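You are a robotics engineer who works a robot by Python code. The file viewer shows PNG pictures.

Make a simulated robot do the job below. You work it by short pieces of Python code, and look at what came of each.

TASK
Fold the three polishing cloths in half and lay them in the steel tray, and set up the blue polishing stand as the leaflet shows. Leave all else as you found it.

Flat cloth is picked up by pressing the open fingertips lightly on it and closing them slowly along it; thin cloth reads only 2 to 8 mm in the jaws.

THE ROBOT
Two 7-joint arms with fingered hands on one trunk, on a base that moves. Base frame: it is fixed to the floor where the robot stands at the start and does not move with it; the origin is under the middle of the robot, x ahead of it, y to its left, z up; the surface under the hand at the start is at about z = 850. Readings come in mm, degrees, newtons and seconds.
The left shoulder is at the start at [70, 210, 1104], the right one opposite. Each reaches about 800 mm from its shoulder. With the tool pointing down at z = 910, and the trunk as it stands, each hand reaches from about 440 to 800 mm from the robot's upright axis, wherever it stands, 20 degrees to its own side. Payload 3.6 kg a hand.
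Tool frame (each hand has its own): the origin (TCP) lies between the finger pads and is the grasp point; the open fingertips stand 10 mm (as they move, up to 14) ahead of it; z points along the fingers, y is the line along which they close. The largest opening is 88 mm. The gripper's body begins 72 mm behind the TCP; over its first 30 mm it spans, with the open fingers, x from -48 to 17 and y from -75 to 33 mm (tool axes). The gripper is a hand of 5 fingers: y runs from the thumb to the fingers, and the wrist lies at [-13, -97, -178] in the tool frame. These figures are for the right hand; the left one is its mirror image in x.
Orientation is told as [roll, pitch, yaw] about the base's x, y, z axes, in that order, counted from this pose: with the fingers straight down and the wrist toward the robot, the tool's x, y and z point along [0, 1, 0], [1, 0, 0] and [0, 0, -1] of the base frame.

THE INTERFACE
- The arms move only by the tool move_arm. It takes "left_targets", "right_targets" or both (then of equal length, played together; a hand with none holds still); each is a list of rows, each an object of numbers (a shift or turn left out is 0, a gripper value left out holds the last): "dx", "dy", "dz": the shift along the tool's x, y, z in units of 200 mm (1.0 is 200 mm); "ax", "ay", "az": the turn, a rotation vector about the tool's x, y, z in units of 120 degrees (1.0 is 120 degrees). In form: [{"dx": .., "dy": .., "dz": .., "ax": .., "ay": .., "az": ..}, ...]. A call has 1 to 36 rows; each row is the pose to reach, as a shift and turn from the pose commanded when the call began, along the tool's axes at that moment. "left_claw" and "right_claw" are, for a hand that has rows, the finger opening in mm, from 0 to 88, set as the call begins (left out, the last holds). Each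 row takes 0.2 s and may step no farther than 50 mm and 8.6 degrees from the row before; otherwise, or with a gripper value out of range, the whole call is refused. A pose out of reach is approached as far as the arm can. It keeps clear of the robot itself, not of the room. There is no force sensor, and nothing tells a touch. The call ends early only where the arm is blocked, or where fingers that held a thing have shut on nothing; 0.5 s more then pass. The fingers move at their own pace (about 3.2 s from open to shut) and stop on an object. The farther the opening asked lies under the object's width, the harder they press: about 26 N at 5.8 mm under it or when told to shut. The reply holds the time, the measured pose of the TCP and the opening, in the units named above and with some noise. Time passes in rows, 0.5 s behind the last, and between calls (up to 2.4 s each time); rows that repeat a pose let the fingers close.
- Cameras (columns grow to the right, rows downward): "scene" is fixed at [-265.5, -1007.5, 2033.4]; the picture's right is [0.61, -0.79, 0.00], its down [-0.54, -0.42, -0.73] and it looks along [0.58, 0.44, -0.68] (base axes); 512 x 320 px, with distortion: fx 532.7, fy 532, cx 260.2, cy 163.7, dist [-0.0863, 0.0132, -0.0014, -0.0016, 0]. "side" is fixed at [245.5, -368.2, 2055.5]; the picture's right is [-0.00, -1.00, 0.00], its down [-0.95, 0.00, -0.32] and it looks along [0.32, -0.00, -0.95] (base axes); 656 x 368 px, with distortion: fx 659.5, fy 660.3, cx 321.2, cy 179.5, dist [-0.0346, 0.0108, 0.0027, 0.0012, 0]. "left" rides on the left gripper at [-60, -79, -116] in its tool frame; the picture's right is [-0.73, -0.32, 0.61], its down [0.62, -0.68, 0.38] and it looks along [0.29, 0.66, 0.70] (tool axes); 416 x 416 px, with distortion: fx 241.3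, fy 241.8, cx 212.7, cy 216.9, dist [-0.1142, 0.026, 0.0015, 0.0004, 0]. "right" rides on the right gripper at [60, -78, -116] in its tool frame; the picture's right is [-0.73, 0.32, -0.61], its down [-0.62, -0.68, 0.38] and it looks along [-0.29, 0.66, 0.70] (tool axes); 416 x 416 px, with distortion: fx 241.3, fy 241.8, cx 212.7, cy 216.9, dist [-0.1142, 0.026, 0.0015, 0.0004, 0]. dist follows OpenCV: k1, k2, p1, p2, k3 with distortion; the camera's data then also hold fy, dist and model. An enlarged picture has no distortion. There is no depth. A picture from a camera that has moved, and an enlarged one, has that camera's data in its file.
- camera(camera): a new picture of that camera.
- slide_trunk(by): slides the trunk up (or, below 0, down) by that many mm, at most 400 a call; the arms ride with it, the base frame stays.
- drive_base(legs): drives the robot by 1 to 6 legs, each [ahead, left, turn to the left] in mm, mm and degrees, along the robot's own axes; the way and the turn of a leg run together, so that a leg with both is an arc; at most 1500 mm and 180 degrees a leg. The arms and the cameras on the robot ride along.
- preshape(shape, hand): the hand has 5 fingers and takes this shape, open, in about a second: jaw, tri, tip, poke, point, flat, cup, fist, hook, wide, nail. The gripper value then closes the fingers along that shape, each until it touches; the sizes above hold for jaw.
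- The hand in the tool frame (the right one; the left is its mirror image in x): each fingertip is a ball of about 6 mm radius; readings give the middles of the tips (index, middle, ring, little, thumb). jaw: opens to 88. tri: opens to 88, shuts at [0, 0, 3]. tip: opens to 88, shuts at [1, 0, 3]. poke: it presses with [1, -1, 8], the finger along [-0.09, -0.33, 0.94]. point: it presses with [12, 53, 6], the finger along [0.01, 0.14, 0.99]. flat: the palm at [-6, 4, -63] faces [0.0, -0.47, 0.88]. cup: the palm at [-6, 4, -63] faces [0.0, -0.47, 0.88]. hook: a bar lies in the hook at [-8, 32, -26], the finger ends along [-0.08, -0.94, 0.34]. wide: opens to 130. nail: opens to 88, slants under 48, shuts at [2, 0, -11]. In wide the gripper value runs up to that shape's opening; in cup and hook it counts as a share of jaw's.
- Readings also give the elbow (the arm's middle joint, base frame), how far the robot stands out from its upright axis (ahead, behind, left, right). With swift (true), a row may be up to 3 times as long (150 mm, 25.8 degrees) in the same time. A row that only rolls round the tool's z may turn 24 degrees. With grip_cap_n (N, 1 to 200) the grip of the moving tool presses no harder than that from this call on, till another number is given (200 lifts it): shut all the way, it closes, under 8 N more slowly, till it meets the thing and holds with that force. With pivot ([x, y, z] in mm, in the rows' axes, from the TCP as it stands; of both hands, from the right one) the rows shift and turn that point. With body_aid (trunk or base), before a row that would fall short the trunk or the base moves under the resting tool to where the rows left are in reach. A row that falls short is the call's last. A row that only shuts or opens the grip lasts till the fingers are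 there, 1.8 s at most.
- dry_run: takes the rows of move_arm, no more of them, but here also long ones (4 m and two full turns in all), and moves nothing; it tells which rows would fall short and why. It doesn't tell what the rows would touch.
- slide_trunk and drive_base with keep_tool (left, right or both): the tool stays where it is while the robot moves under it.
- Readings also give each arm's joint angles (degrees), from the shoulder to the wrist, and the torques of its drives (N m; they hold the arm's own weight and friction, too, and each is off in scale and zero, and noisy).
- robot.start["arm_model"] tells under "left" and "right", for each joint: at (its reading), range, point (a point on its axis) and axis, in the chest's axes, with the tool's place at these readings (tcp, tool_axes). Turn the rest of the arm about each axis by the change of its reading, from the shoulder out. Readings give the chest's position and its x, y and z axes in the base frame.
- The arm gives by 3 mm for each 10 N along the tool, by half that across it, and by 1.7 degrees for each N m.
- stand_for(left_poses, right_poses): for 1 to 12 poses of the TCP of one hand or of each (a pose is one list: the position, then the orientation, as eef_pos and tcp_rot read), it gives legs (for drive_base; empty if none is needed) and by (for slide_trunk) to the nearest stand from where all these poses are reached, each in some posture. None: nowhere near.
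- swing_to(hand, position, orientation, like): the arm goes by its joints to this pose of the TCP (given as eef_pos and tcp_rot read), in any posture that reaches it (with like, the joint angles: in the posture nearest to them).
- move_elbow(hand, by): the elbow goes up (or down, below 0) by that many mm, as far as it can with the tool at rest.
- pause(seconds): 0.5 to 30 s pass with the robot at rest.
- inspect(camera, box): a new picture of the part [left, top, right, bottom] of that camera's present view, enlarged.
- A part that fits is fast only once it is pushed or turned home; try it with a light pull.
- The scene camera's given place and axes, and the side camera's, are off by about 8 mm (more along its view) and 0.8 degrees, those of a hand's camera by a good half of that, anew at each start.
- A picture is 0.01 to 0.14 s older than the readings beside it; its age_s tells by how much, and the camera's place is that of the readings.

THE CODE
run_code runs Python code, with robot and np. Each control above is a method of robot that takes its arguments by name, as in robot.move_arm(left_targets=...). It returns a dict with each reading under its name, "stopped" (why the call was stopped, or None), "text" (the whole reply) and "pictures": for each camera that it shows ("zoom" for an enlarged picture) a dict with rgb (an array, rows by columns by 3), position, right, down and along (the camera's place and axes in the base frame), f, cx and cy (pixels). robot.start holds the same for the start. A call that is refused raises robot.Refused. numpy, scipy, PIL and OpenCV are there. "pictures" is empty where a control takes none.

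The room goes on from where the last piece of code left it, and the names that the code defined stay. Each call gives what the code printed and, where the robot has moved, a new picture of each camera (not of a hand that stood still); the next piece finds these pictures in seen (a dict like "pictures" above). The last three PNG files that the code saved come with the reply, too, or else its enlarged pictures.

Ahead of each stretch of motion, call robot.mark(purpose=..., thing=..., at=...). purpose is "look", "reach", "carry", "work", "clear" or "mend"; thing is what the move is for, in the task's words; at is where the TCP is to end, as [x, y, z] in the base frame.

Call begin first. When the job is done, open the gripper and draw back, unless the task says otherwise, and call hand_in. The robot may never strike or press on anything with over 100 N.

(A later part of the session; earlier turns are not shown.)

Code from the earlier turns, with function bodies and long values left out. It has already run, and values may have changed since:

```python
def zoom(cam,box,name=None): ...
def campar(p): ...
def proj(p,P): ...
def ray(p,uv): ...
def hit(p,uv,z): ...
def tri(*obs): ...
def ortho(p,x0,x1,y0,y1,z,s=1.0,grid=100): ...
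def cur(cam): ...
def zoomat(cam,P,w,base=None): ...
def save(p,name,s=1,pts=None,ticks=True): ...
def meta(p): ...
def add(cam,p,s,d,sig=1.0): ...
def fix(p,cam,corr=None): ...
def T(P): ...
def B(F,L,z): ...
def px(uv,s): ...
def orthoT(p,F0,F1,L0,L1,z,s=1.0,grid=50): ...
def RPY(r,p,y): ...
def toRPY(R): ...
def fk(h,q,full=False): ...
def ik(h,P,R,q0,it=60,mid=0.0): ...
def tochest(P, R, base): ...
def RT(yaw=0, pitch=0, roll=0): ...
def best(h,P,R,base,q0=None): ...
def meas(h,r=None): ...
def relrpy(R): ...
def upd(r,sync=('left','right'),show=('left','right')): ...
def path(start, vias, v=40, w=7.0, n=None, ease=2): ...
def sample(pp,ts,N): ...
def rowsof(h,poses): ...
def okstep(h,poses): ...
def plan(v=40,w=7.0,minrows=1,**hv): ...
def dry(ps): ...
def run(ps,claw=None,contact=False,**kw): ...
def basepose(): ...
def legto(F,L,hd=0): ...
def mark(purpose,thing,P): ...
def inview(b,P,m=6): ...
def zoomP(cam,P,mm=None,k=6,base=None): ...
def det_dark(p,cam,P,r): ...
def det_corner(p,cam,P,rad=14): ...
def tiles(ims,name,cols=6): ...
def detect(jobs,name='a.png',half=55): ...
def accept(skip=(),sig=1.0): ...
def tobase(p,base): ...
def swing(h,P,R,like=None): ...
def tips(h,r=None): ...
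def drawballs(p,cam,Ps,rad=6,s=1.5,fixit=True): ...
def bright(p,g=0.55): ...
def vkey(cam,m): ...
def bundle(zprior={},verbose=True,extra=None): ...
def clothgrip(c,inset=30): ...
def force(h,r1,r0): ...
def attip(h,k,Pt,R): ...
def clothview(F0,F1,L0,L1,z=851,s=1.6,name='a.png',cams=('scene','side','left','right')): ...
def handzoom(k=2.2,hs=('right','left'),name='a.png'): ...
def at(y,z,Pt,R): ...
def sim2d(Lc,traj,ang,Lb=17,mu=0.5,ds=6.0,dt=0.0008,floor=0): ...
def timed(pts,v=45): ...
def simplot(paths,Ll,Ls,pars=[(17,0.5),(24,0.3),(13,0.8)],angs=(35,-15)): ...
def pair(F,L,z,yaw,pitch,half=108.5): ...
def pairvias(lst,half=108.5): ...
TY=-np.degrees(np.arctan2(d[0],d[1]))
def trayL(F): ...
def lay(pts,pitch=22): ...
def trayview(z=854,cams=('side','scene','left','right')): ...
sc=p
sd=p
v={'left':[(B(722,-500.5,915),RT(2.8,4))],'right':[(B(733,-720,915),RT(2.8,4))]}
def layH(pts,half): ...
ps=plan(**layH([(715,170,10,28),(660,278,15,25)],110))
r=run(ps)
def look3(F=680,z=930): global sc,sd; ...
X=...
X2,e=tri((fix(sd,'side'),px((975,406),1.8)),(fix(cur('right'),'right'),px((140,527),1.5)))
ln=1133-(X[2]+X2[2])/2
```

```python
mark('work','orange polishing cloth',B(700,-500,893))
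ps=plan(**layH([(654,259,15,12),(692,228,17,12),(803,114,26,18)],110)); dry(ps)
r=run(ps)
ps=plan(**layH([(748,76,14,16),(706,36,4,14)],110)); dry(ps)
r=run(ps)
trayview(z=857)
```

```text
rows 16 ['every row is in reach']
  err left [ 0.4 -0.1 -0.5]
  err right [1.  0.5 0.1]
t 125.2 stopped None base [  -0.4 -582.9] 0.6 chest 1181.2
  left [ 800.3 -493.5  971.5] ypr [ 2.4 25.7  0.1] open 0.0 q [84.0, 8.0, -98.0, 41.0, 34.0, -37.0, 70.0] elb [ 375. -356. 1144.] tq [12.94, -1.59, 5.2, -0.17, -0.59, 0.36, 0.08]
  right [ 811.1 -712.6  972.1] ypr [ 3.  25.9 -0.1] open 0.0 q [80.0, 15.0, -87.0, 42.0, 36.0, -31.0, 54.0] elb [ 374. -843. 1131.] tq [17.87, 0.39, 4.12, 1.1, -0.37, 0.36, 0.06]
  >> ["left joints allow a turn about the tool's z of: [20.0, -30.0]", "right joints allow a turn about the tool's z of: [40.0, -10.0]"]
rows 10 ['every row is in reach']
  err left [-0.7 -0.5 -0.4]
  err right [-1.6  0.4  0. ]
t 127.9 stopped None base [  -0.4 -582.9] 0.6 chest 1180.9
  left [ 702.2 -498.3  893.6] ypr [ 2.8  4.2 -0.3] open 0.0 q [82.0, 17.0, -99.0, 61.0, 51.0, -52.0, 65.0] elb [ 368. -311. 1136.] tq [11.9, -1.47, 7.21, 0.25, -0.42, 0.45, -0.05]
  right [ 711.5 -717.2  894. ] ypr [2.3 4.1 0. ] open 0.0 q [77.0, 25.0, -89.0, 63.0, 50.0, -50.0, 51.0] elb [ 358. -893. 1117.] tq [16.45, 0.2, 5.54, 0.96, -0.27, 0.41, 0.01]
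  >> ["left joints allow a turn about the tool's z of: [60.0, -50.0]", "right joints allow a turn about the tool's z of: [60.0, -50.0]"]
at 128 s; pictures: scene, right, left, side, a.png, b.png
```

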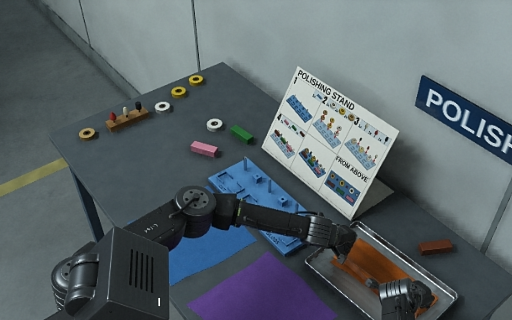

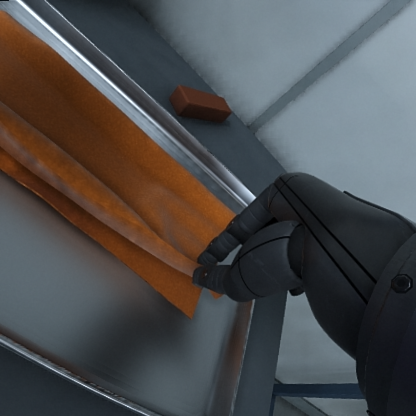

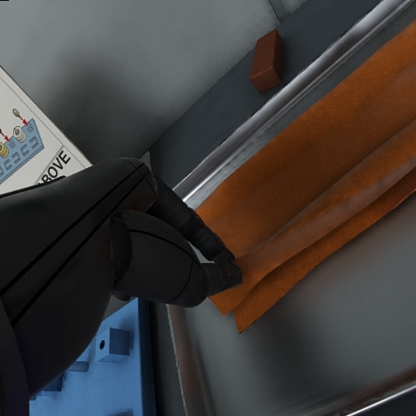

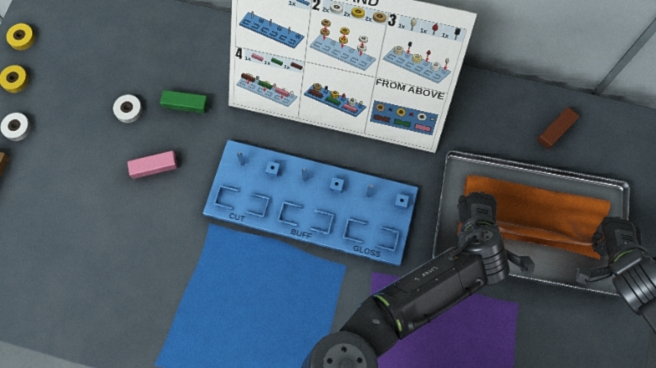

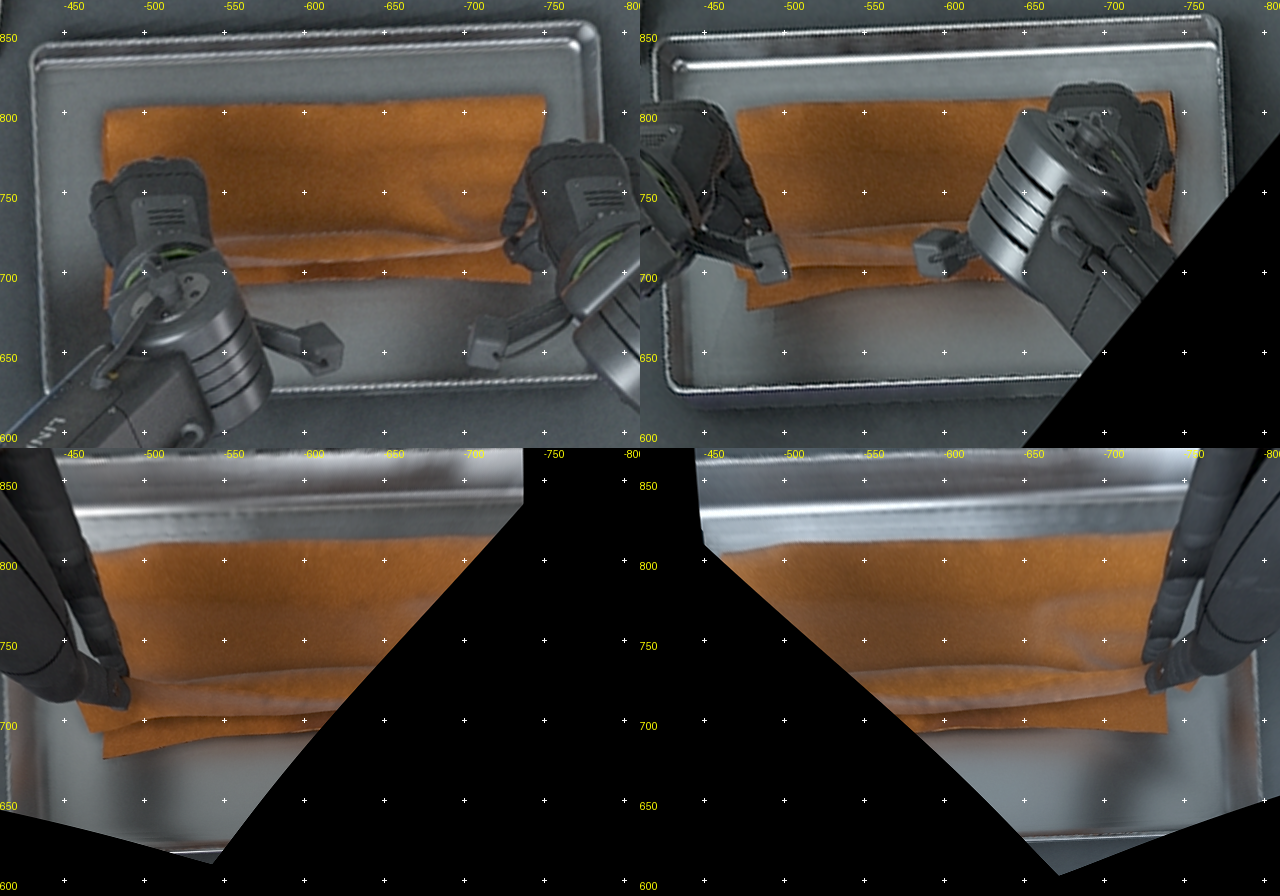

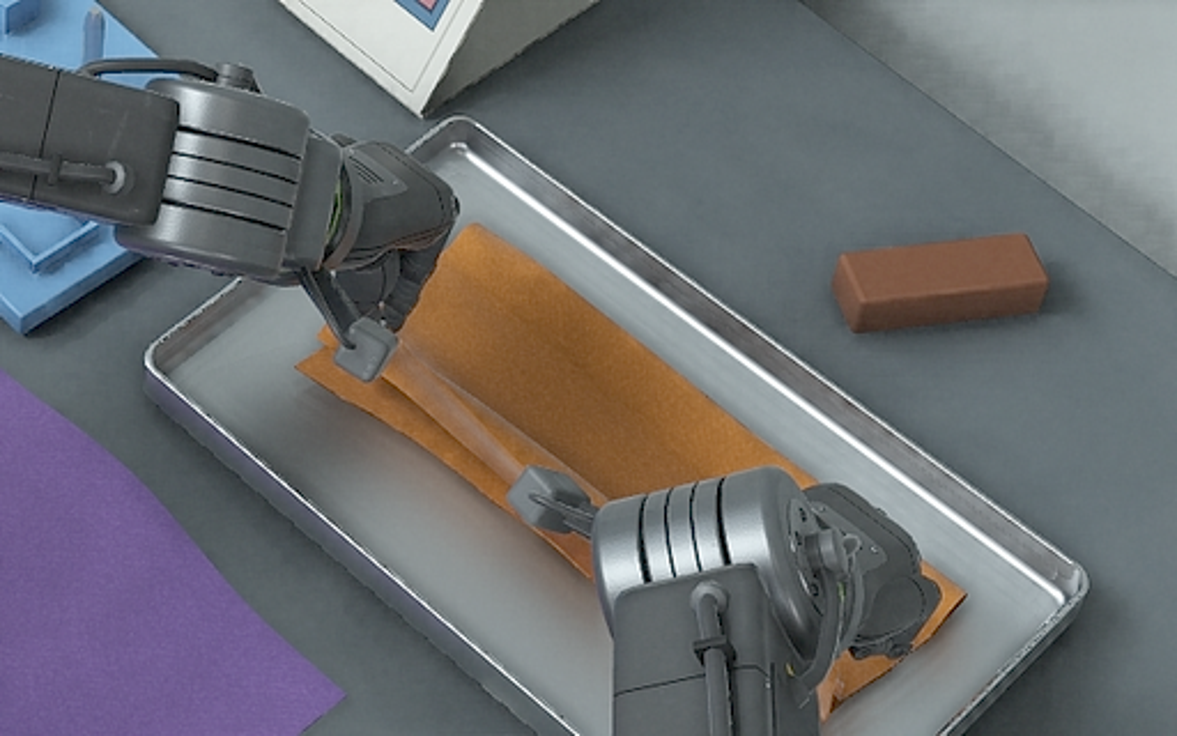

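```python
mark('work','orange polishing cloth',B(700,-500,888))
ps=plan(**layH([(765,92,18,22),(819,108,33,18)],110)); dry(ps)
r=run(ps)
ps=plan(**layH([(758,76,16,18),(706,34,2,15)],110)); dry(ps)
r=run(ps)
trayview(z=857)
```

```text
rows 8 ['every row is in reach']
  err left [ 1.7 -0.6  0.5]
  err right [ 0.8  0.1 -0.1]
t 131.2 stopped None base [  -0.4 -582.9] 0.6 chest 1181.7
  left [ 817.6 -493.3  966.5] ypr [ 2.4 32.8  0.4] open 0.0 q [81.0, 4.0, -99.0, 34.0, 20.0, -31.0, 82.0] elb [ 373. -375. 1130.] tq [13.16, -1.2, 4.9, -0.37, -0.47, 0.2, 0.03]
  right [ 826.8 -712.3  965.9] ypr [ 2.6 33.1 -0.1] open 0.0 q [76.0, 12.0, -83.0, 36.0, 19.0, -24.0, 65.0] elb [ 372. -827. 1112.] tq [18.19, 0.43, 3.49, 1.53, -0.28, 0.29, 0.0]
  >> ["left joints allow a turn about the tool's z of: [20.0, -20.0]", "right joints allow a turn about the tool's z of: [30.0, -10.0]"]
rows 10 ['every row is in reach']
  err left [-0.6  0.1 -0.5]
  err right [0.2 0.1 0. ]
t 134.7 stopped None base [  -0.4 -582.9] 0.6 chest 1183.2
  left [ 702.4 -497.7  891.5] ypr [ 2.7  2.3 -0.5] open 0.0 q [81.0, 16.0, -98.0, 59.0, 53.0, -53.0, 62.0] elb [ 368. -315. 1134.] tq [12.17, -1.31, 6.7, 0.23, -0.55, 0.37, 0.03]
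  right [ 713.2 -717.5  892. ] ypr [2.7 2.  0.1] open 0.0 q [77.0, 23.0, -88.0, 59.0, 54.0, -51.0, 46.0] elb [ 361. -885. 1118.] tq [16.56, 0.47, 5.04, 0.77, -0.45, 0.26, 0.04]
  >> ["left joints allow a turn about the tool's z of: [60.0, -50.0]", "right joints allow a turn about the tool's z of: [60.0, -50.0]"]
at 135 s; pictures: scene, side, a.png, b.png
```

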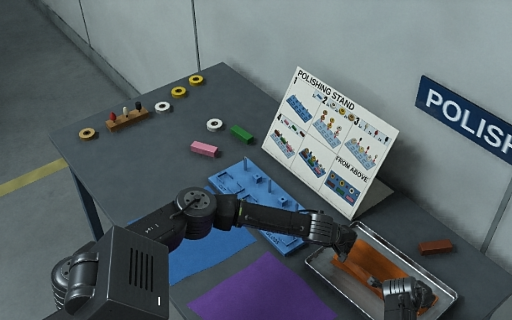

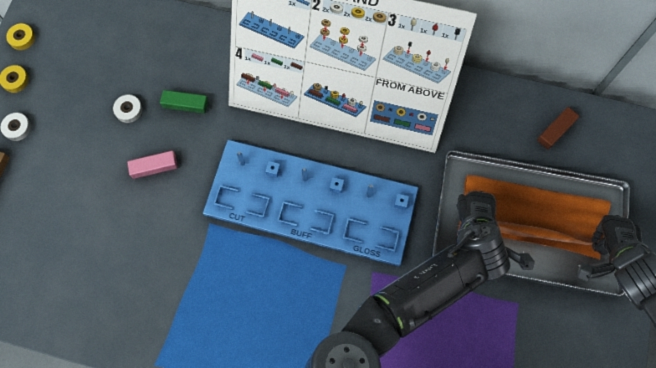

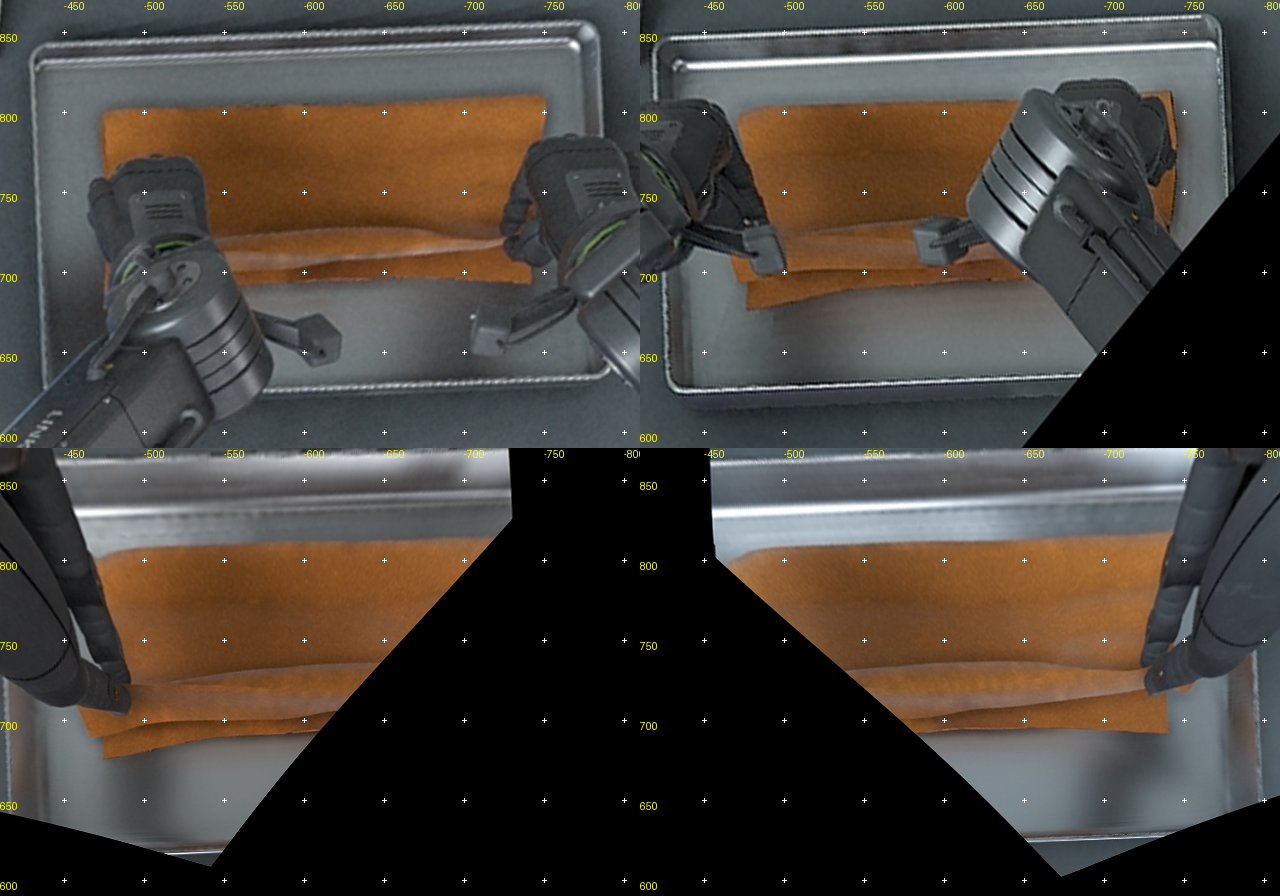

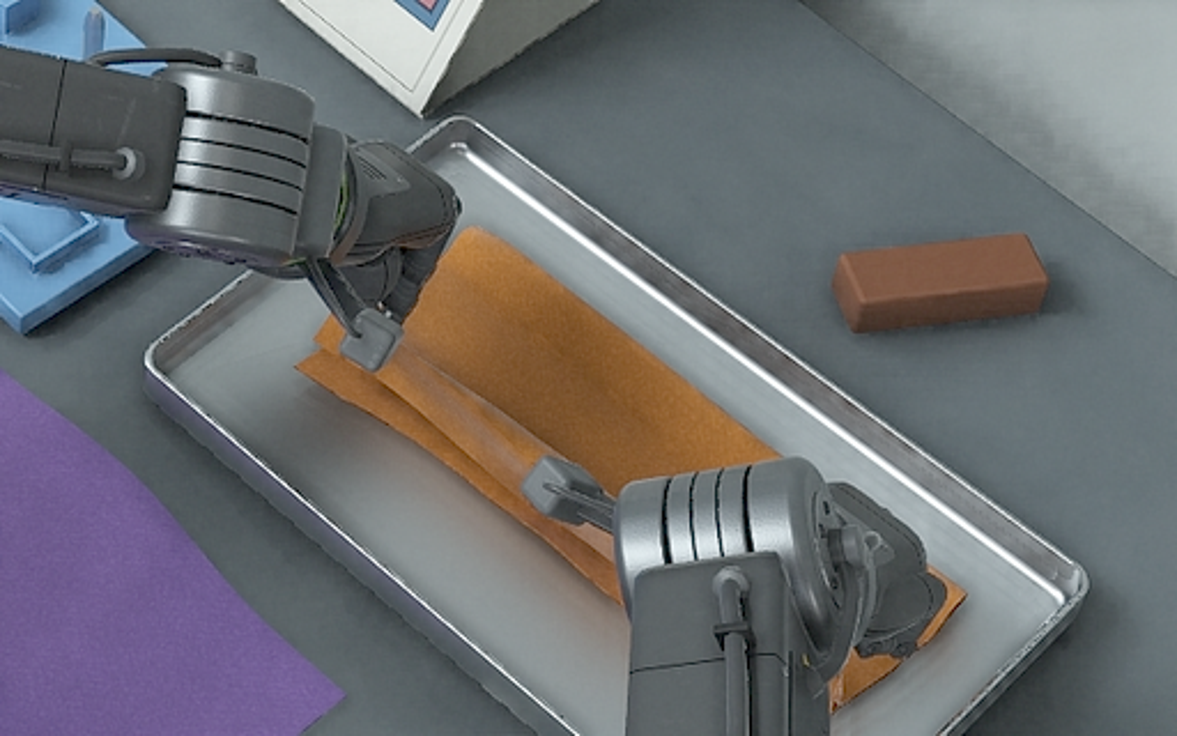

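```python
p=zoomP('scene',B(760,-745,860),k=6); save(bright(p,0.6),'a.png',2.3)
p=zoomP('side',B(750,-610,860),k=3); save(bright(p,0.6),'b.png',2)
tiles([save(bright(zoomP(h,meas(h)[0]+B(20,0,-25),k=1.8),0.65),None,1.5) for h in('right','left')],'c.png',2)
```

```text
at 135 s; pictures: a.png, b.png, c.png
```

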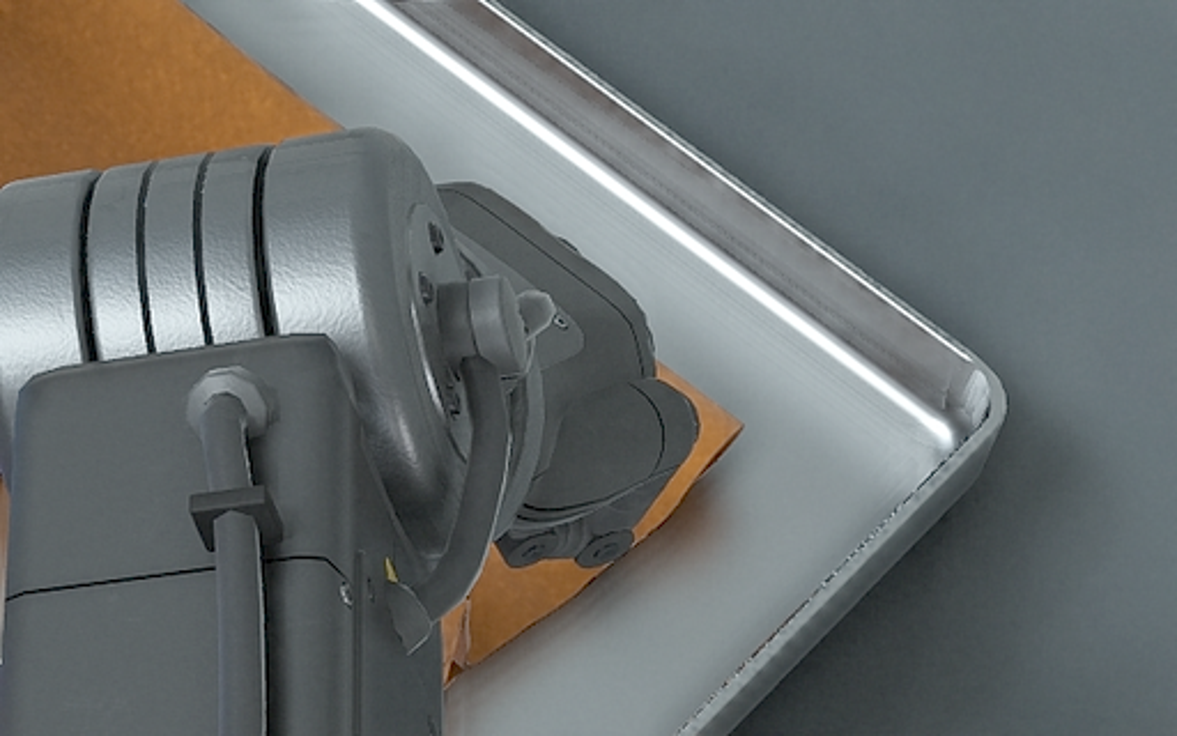

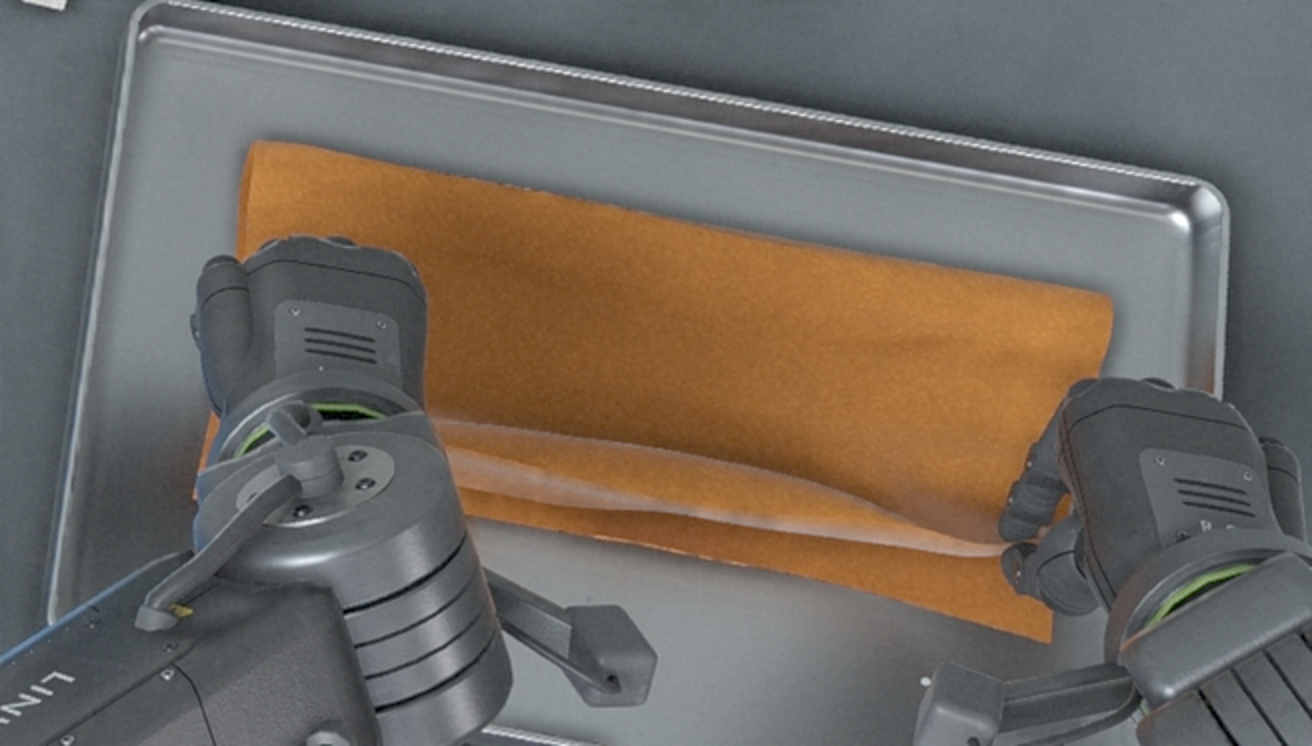

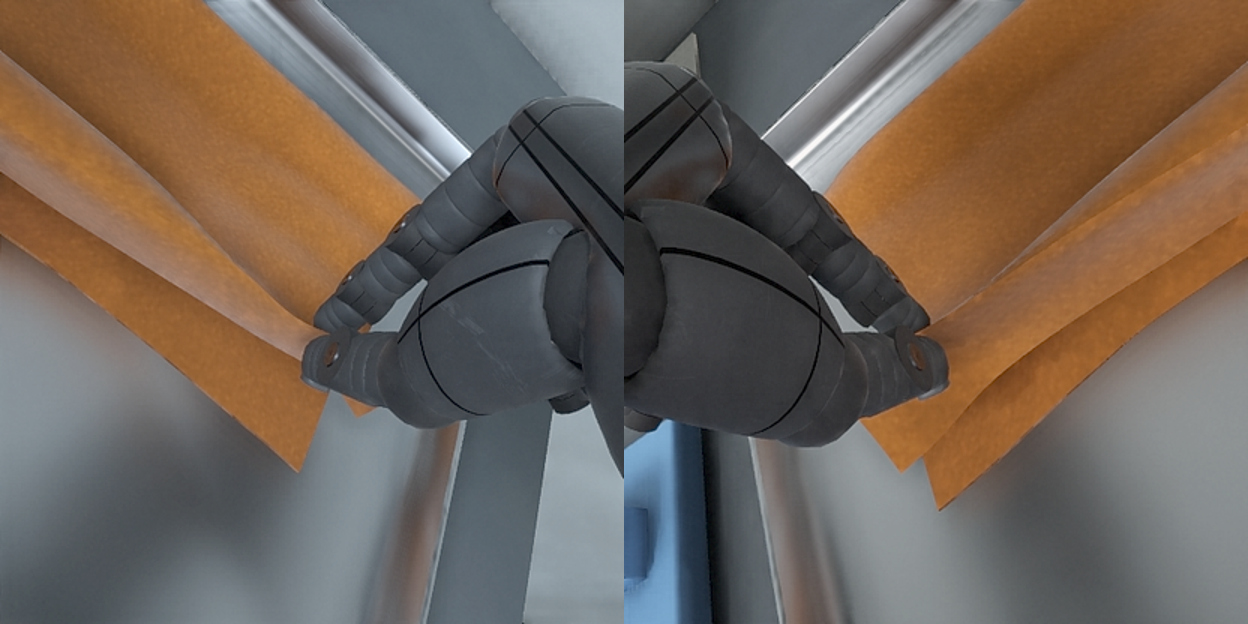

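```python
mark('work','orange polishing cloth',B(715,-498,884))
ps=plan(**layH([(765,92,18,22),(826,100,35,18)],110)); dry(ps)
r=run(ps)
p=zoomP('side',B(750,-610,860),k=3); save(bright(p,0.6),'c.png',2)
ps=plan(**layH([(792,60,24,16),(748,33,10,14),(716,28,0,10)],110)); dry(ps)
r=run(ps)
trayview(z=857)
```

```text
rows 9 ['every row is in reach']
  err left [ 2.2 -1.1 -0.7]
  err right [ 2.   0.8 -0.1]
t 137.4 stopped None base [  -0.4 -582.9] 0.6 chest 1180.8
  left [ 825.2 -493.4  957.3] ypr [ 2.3 34.7  0.2] open 0.0 q [79.0, 1.0, -99.0, 26.0, 16.0, -27.0, 84.0] elb [ 370. -397. 1119.] tq [12.52, -2.29, 3.79, -0.5, -0.58, 0.2, 0.03]
  right [ 835.  -711.3  957.9] ypr [ 2.7 35.1  0.1] open 0.0 q [76.0, 8.0, -83.0, 28.0, 14.0, -19.0, 69.0] elb [ 373. -807. 1108.] tq [17.4, -0.23, 3.18, 1.19, -0.32, 0.32, 0.09]
  >> ["left joints allow a turn about the tool's z of: [20.0, -10.0]", "right joints allow a turn about the tool's z of: [20.0, -10.0]"]
rows 12 ['every row is in reach']
  err left [-2.   0.1  0. ]
  err right [-1.6 -0.5  0.5]
t 140.3 stopped None base [  -0.4 -582.9] 0.6 chest 1181.7
  left [ 710.9 -497.3  886. ] ypr [2.9 0.2 0. ] open 0.0 q [80.0, 13.0, -96.0, 52.0, 57.0, -53.0, 55.0] elb [ 370. -332. 1128.] tq [12.71, -0.26, 6.65, 0.07, -0.41, 0.28, 0.01]
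  right [ 721.5 -717.6  886.5] ypr [ 2.6 -0.1  0.1] open 0.0 q [77.0, 20.0, -87.0, 52.0, 58.0, -51.0, 41.0] elb [ 366. -868. 1116.] tq [17.44, 0.55, 4.79, 0.6, -0.28, 0.21, 0.0]
  >> ["left joints allow a turn about the tool's z of: [50.0, -40.0]", "right joints allow a turn about the tool's z of: [50.0, -40.0]"]
at 140 s; pictures: scene, right, left, side, c.png, a.png, b.png
```

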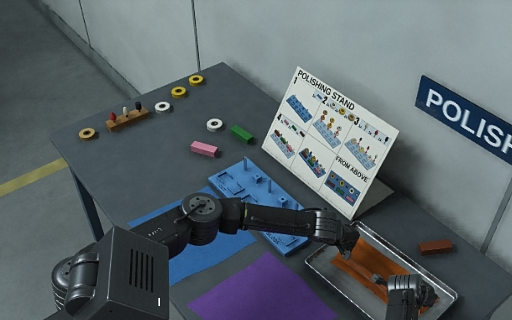

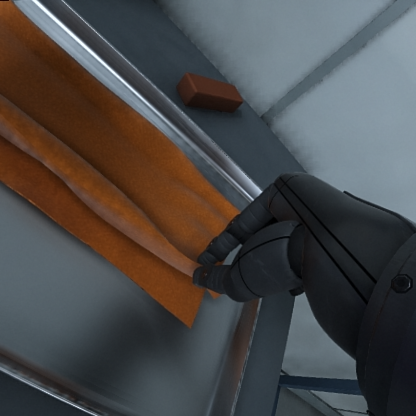

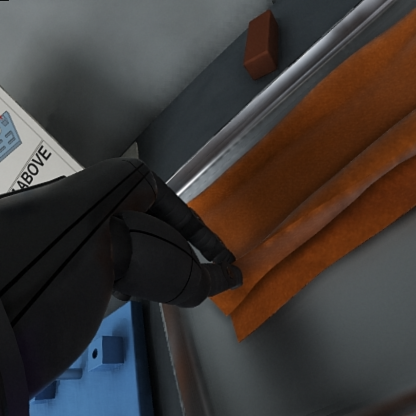

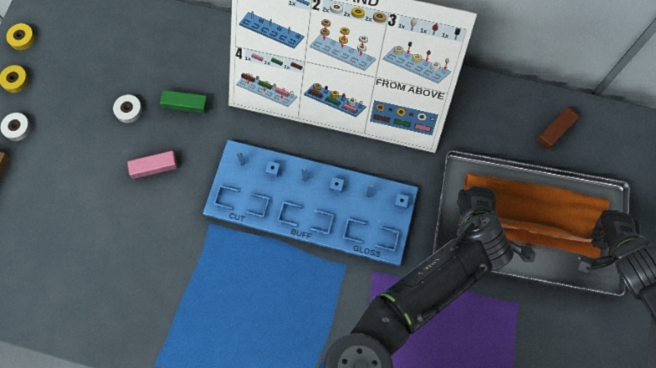

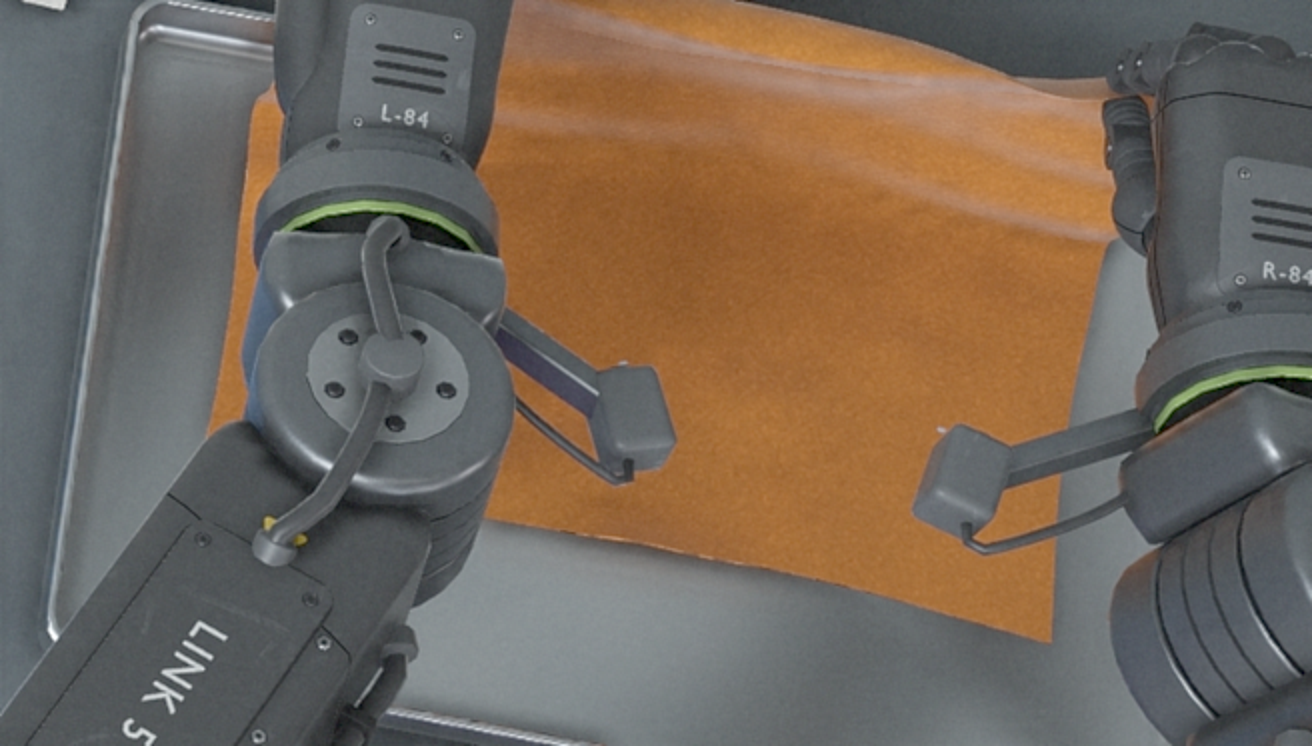

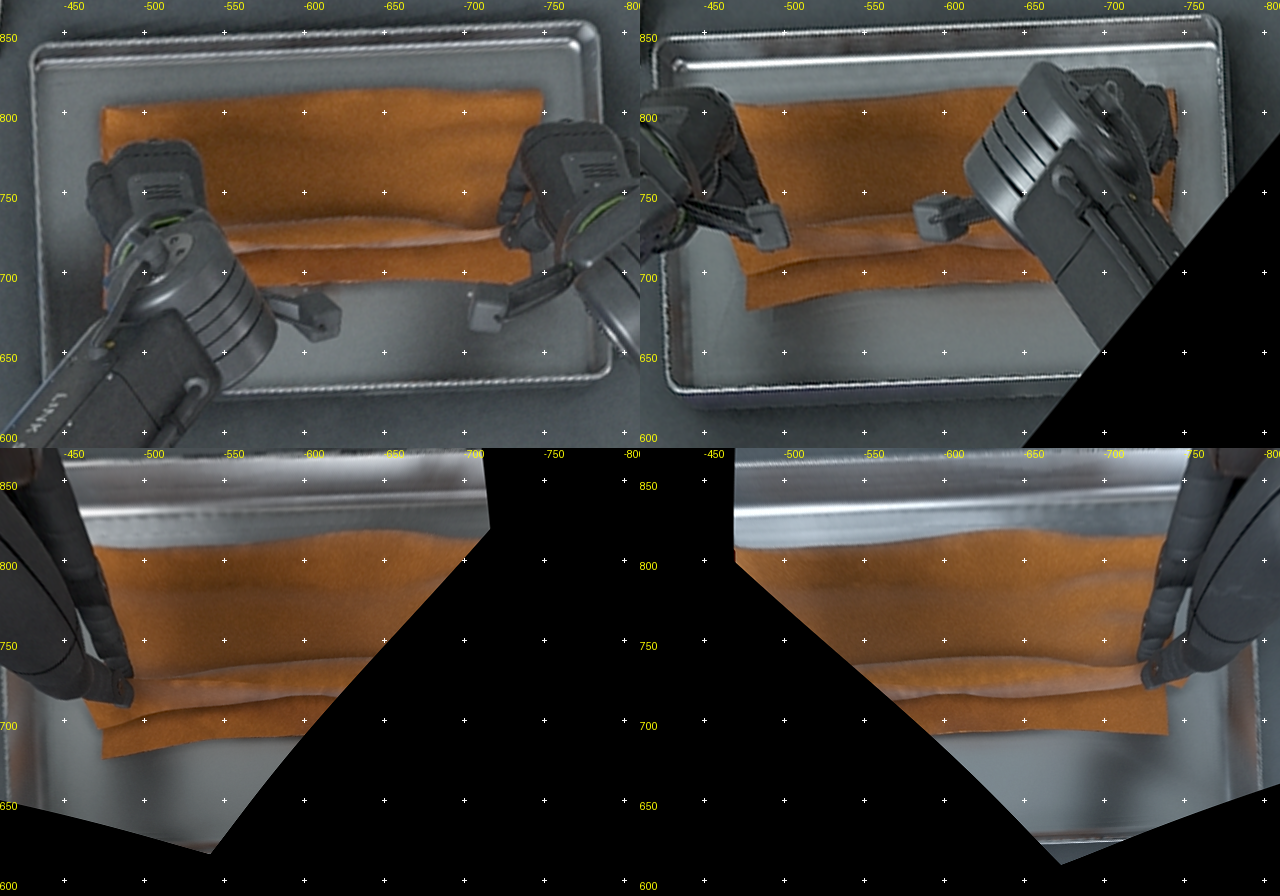

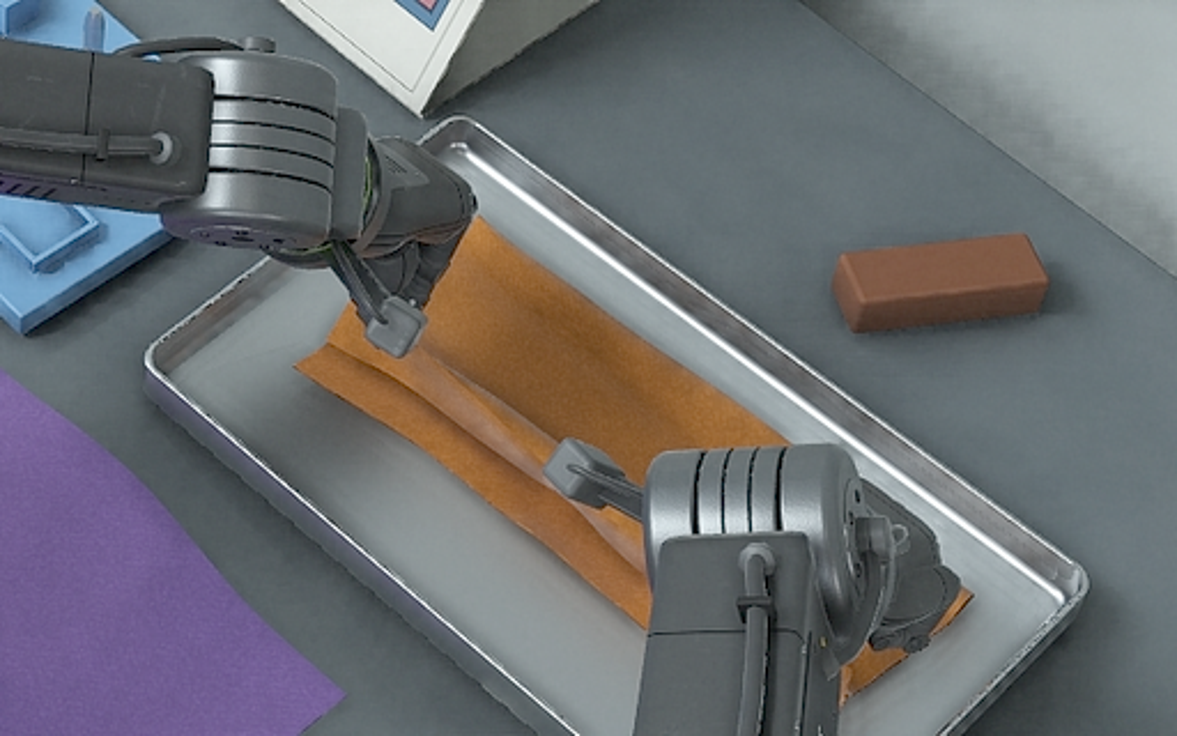

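```python
mark('work','orange polishing cloth',B(697,-498,871))
ps=plan(**layH([(692,30,-3,9),(694,22,-3,6),(702,13,-3,6)],110.5)); dry(ps)
r=run(ps)
handzoom(k=1.8,name='c.png')
mark('clear','orange polishing cloth',B(690,-498,930))
ps=plan(**layH([(702,15,-3,1),(702,24,-2,5),(690,75,2,16)],110.5))
r=run(ps,claw=26,grip_cap_n=200)
trayview(z=858)
```

```text
rows 7 ['every row is in reach']
  err left [-0.3  0.2  0.2]
  err right [-0.4  0.2  0.1]
t 142.3 stopped None base [  -0.4 -582.9] 0.6 chest 1181.0
  left [ 698.6 -497.4  871.2] ypr [ 2.4 -3.   0.2] open 0.0 q [80.0, 13.0, -97.0, 52.0, 60.0, -53.0, 54.0] elb [ 370. -332. 1125.] tq [11.72, -0.74, 5.95, -0.3, -0.69, 0.26, -0.06]
  right [ 708.6 -718.1  871.1] ypr [ 2.6 -3.1  0. ] open 0.0 q [77.0, 20.0, -89.0, 53.0, 60.0, -52.0, 41.0] elb [ 365. -870. 1114.] tq [16.89, 1.2, 4.22, 0.47, -0.54, 0.09, 0.01]
  >> ["left joints allow a turn about the tool's z of: [50.0, -40.0]", "right joints allow a turn about the tool's z of: [50.0, -40.0]"]
  err left [ 0.3  0.  -0.8]
  err right [-0.5  0.2  0.2]
t 144.5 stopped None base [  -0.4 -582.9] 0.6 chest 1184.6
  left [ 687.3 -498.   932.2] ypr [ 2.9  2.  -0.1] open 28.1 q [86.0, 20.0, -97.0, 68.0, 54.0, -58.0, 64.0] elb [ 366. -296. 1158.] tq [12.32, -0.69, 7.92, 0.18, -0.4, 0.42, 0.03]
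  right [ 696.6 -718.6  933.2] ypr [ 2.9  1.9 -0.1] open 26.7 q [81.0, 28.0, -88.0, 69.0, 54.0, -56.0, 49.0] elb [ 356. -909. 1140.] tq [16.63, 1.05, 5.87, 1.27, -0.25, 0.29, 0.01]
  >> ["left joints allow a turn about the tool's z of: [70.0, -60.0]", "right joints allow a turn about the tool's z of: [70.0, -60.0]"]
at 144 s; pictures: scene, right, left, side, c.png, a.png, b.png
```

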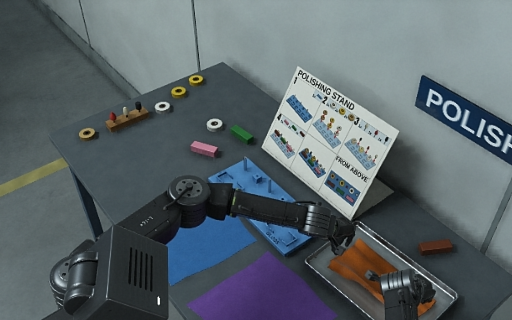

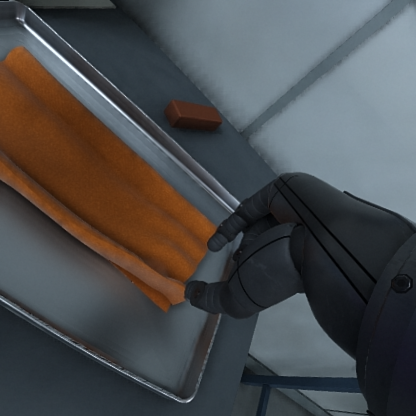

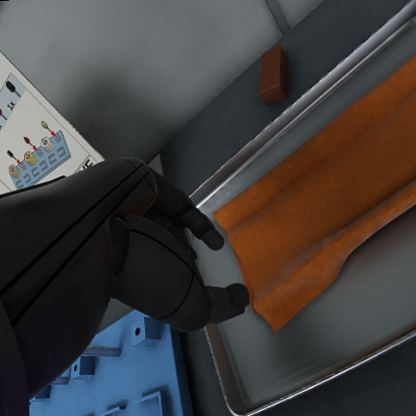

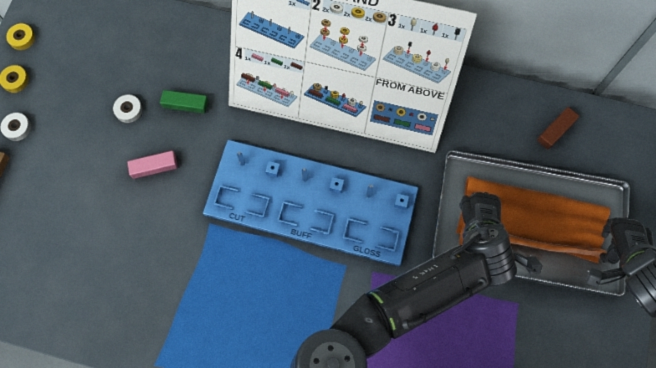

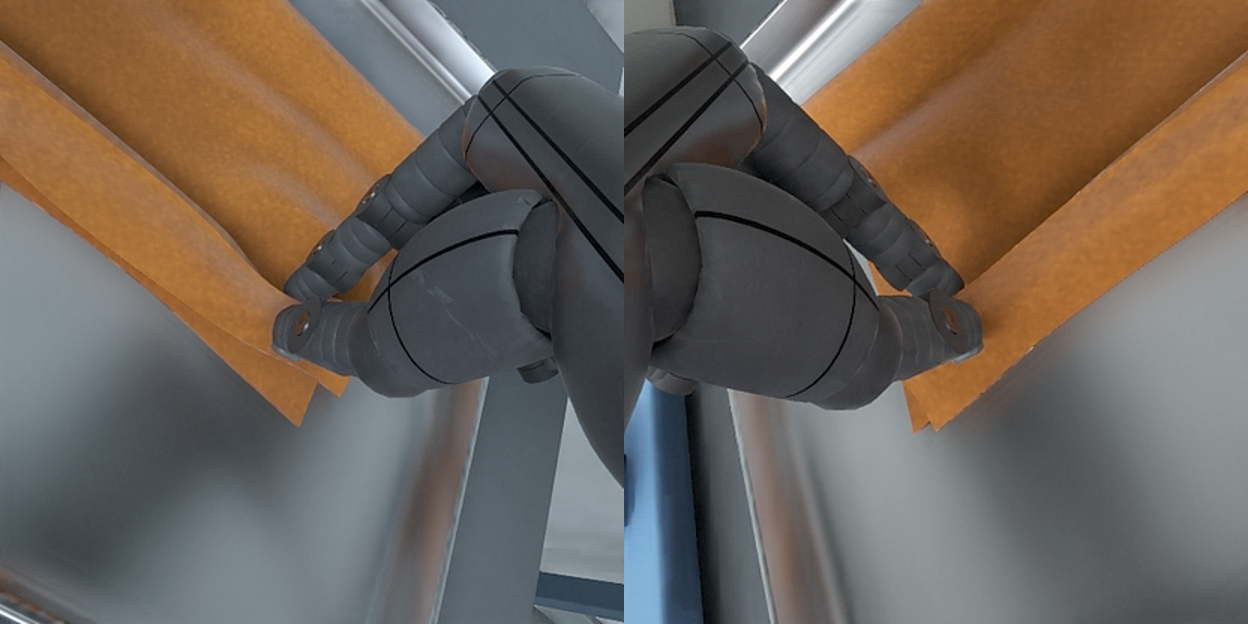

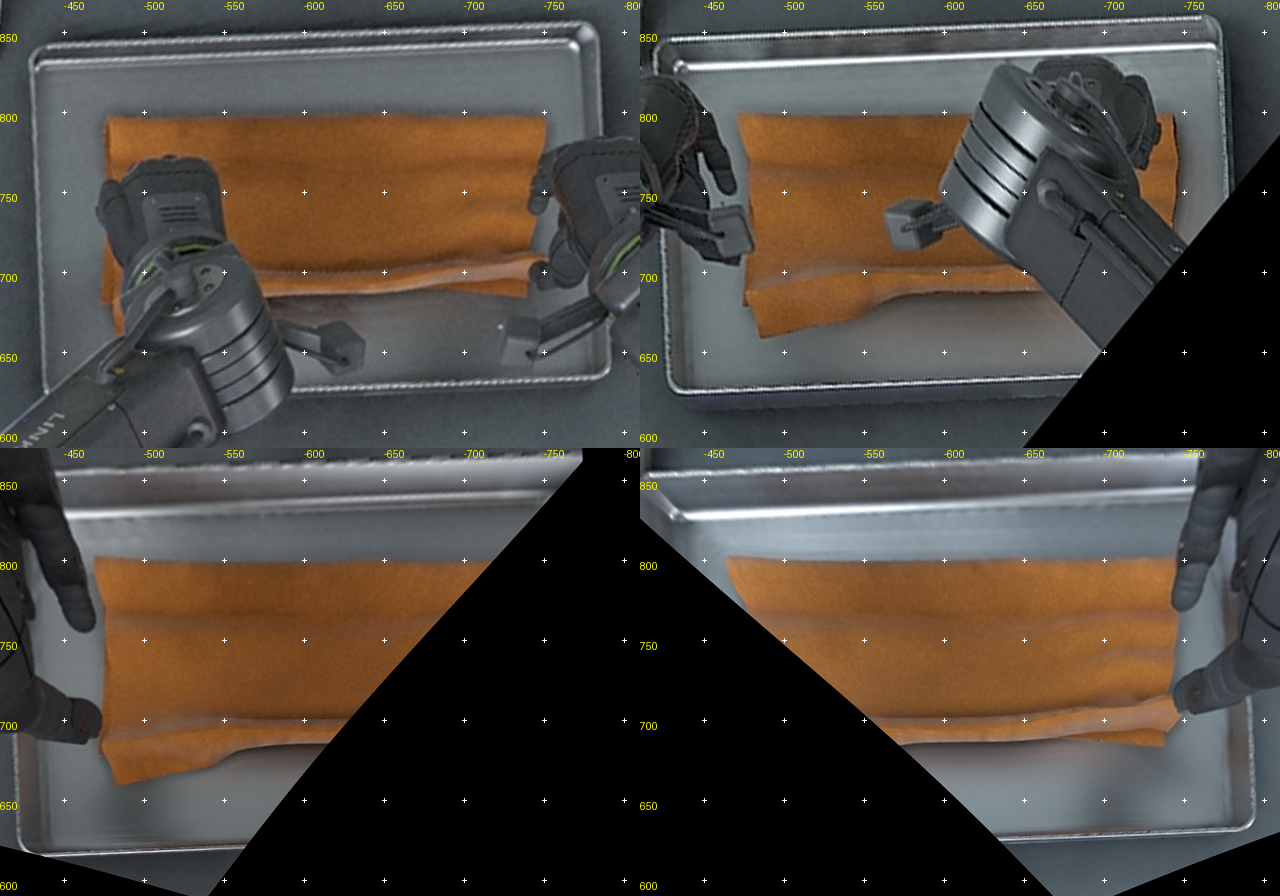

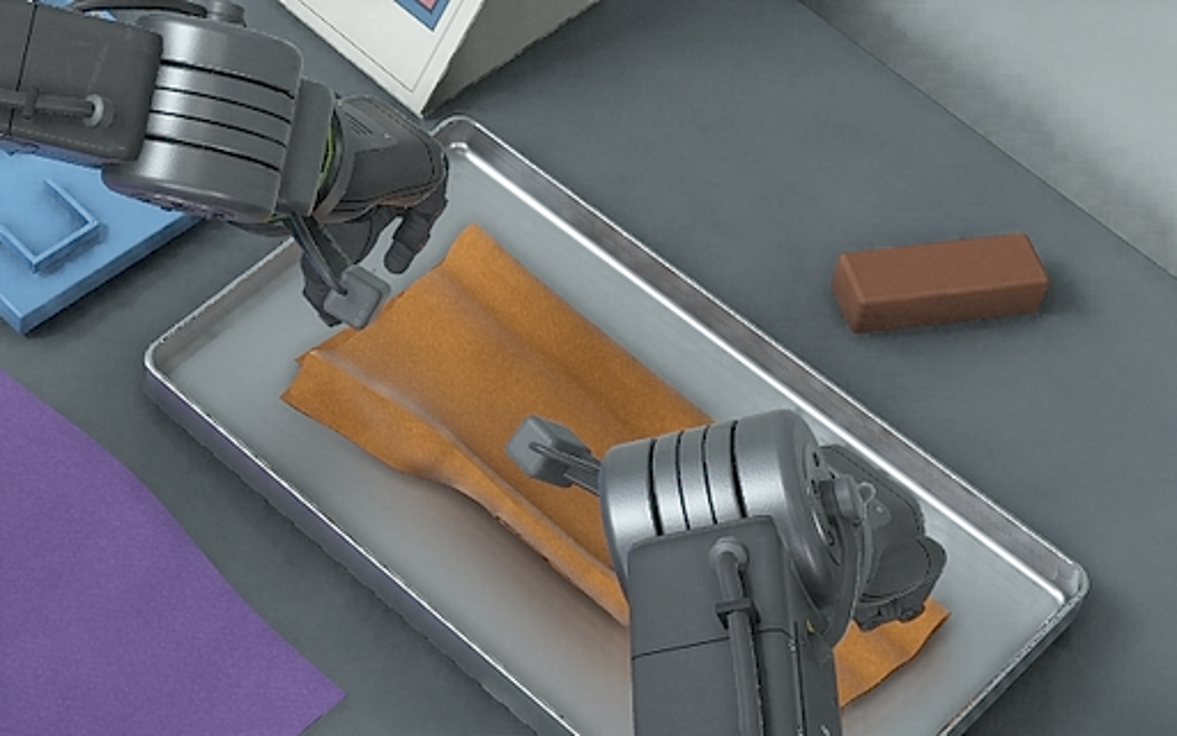

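```python
ims=[]
for h,L in(('left',-505),('right',-715)):
    p=zoomP(h,B(695,L,858),k=3); ims.append(orthoT(fix(bright(p,0.7),h),640,760,L-65,L+65,857,4.5,grid=10))
p=zoomP('scene',B(695,-505,858),k=6); ims.append(orthoT(fix(bright(p,0.7),'scene'),640,760,-570,-440,857,4.5,grid=10)); save(bright(p,0.7),'b.png',2.2)
p=zoomP('side',B(695,-715,858),k=6); ims.append(orthoT(fix(bright(p,0.7),'side'),640,760,-780,-650,857,4.5,grid=10))
tiles(ims,'a.png',2)
tiles([save(bright(zoomP(h,B(695,L,858),k=3.5),0.65),None,1.5) for h,L in(('right',-715),('left',-505))],'c.png',2)
for h in('left','right'): print(T(fix(cur(h),h)['position']))
```

```text
[ 614.6 -556.3 1043.4]
[ 607.7 -659.9 1053.3]
at 144 s; pictures: b.png, a.png, c.png
```

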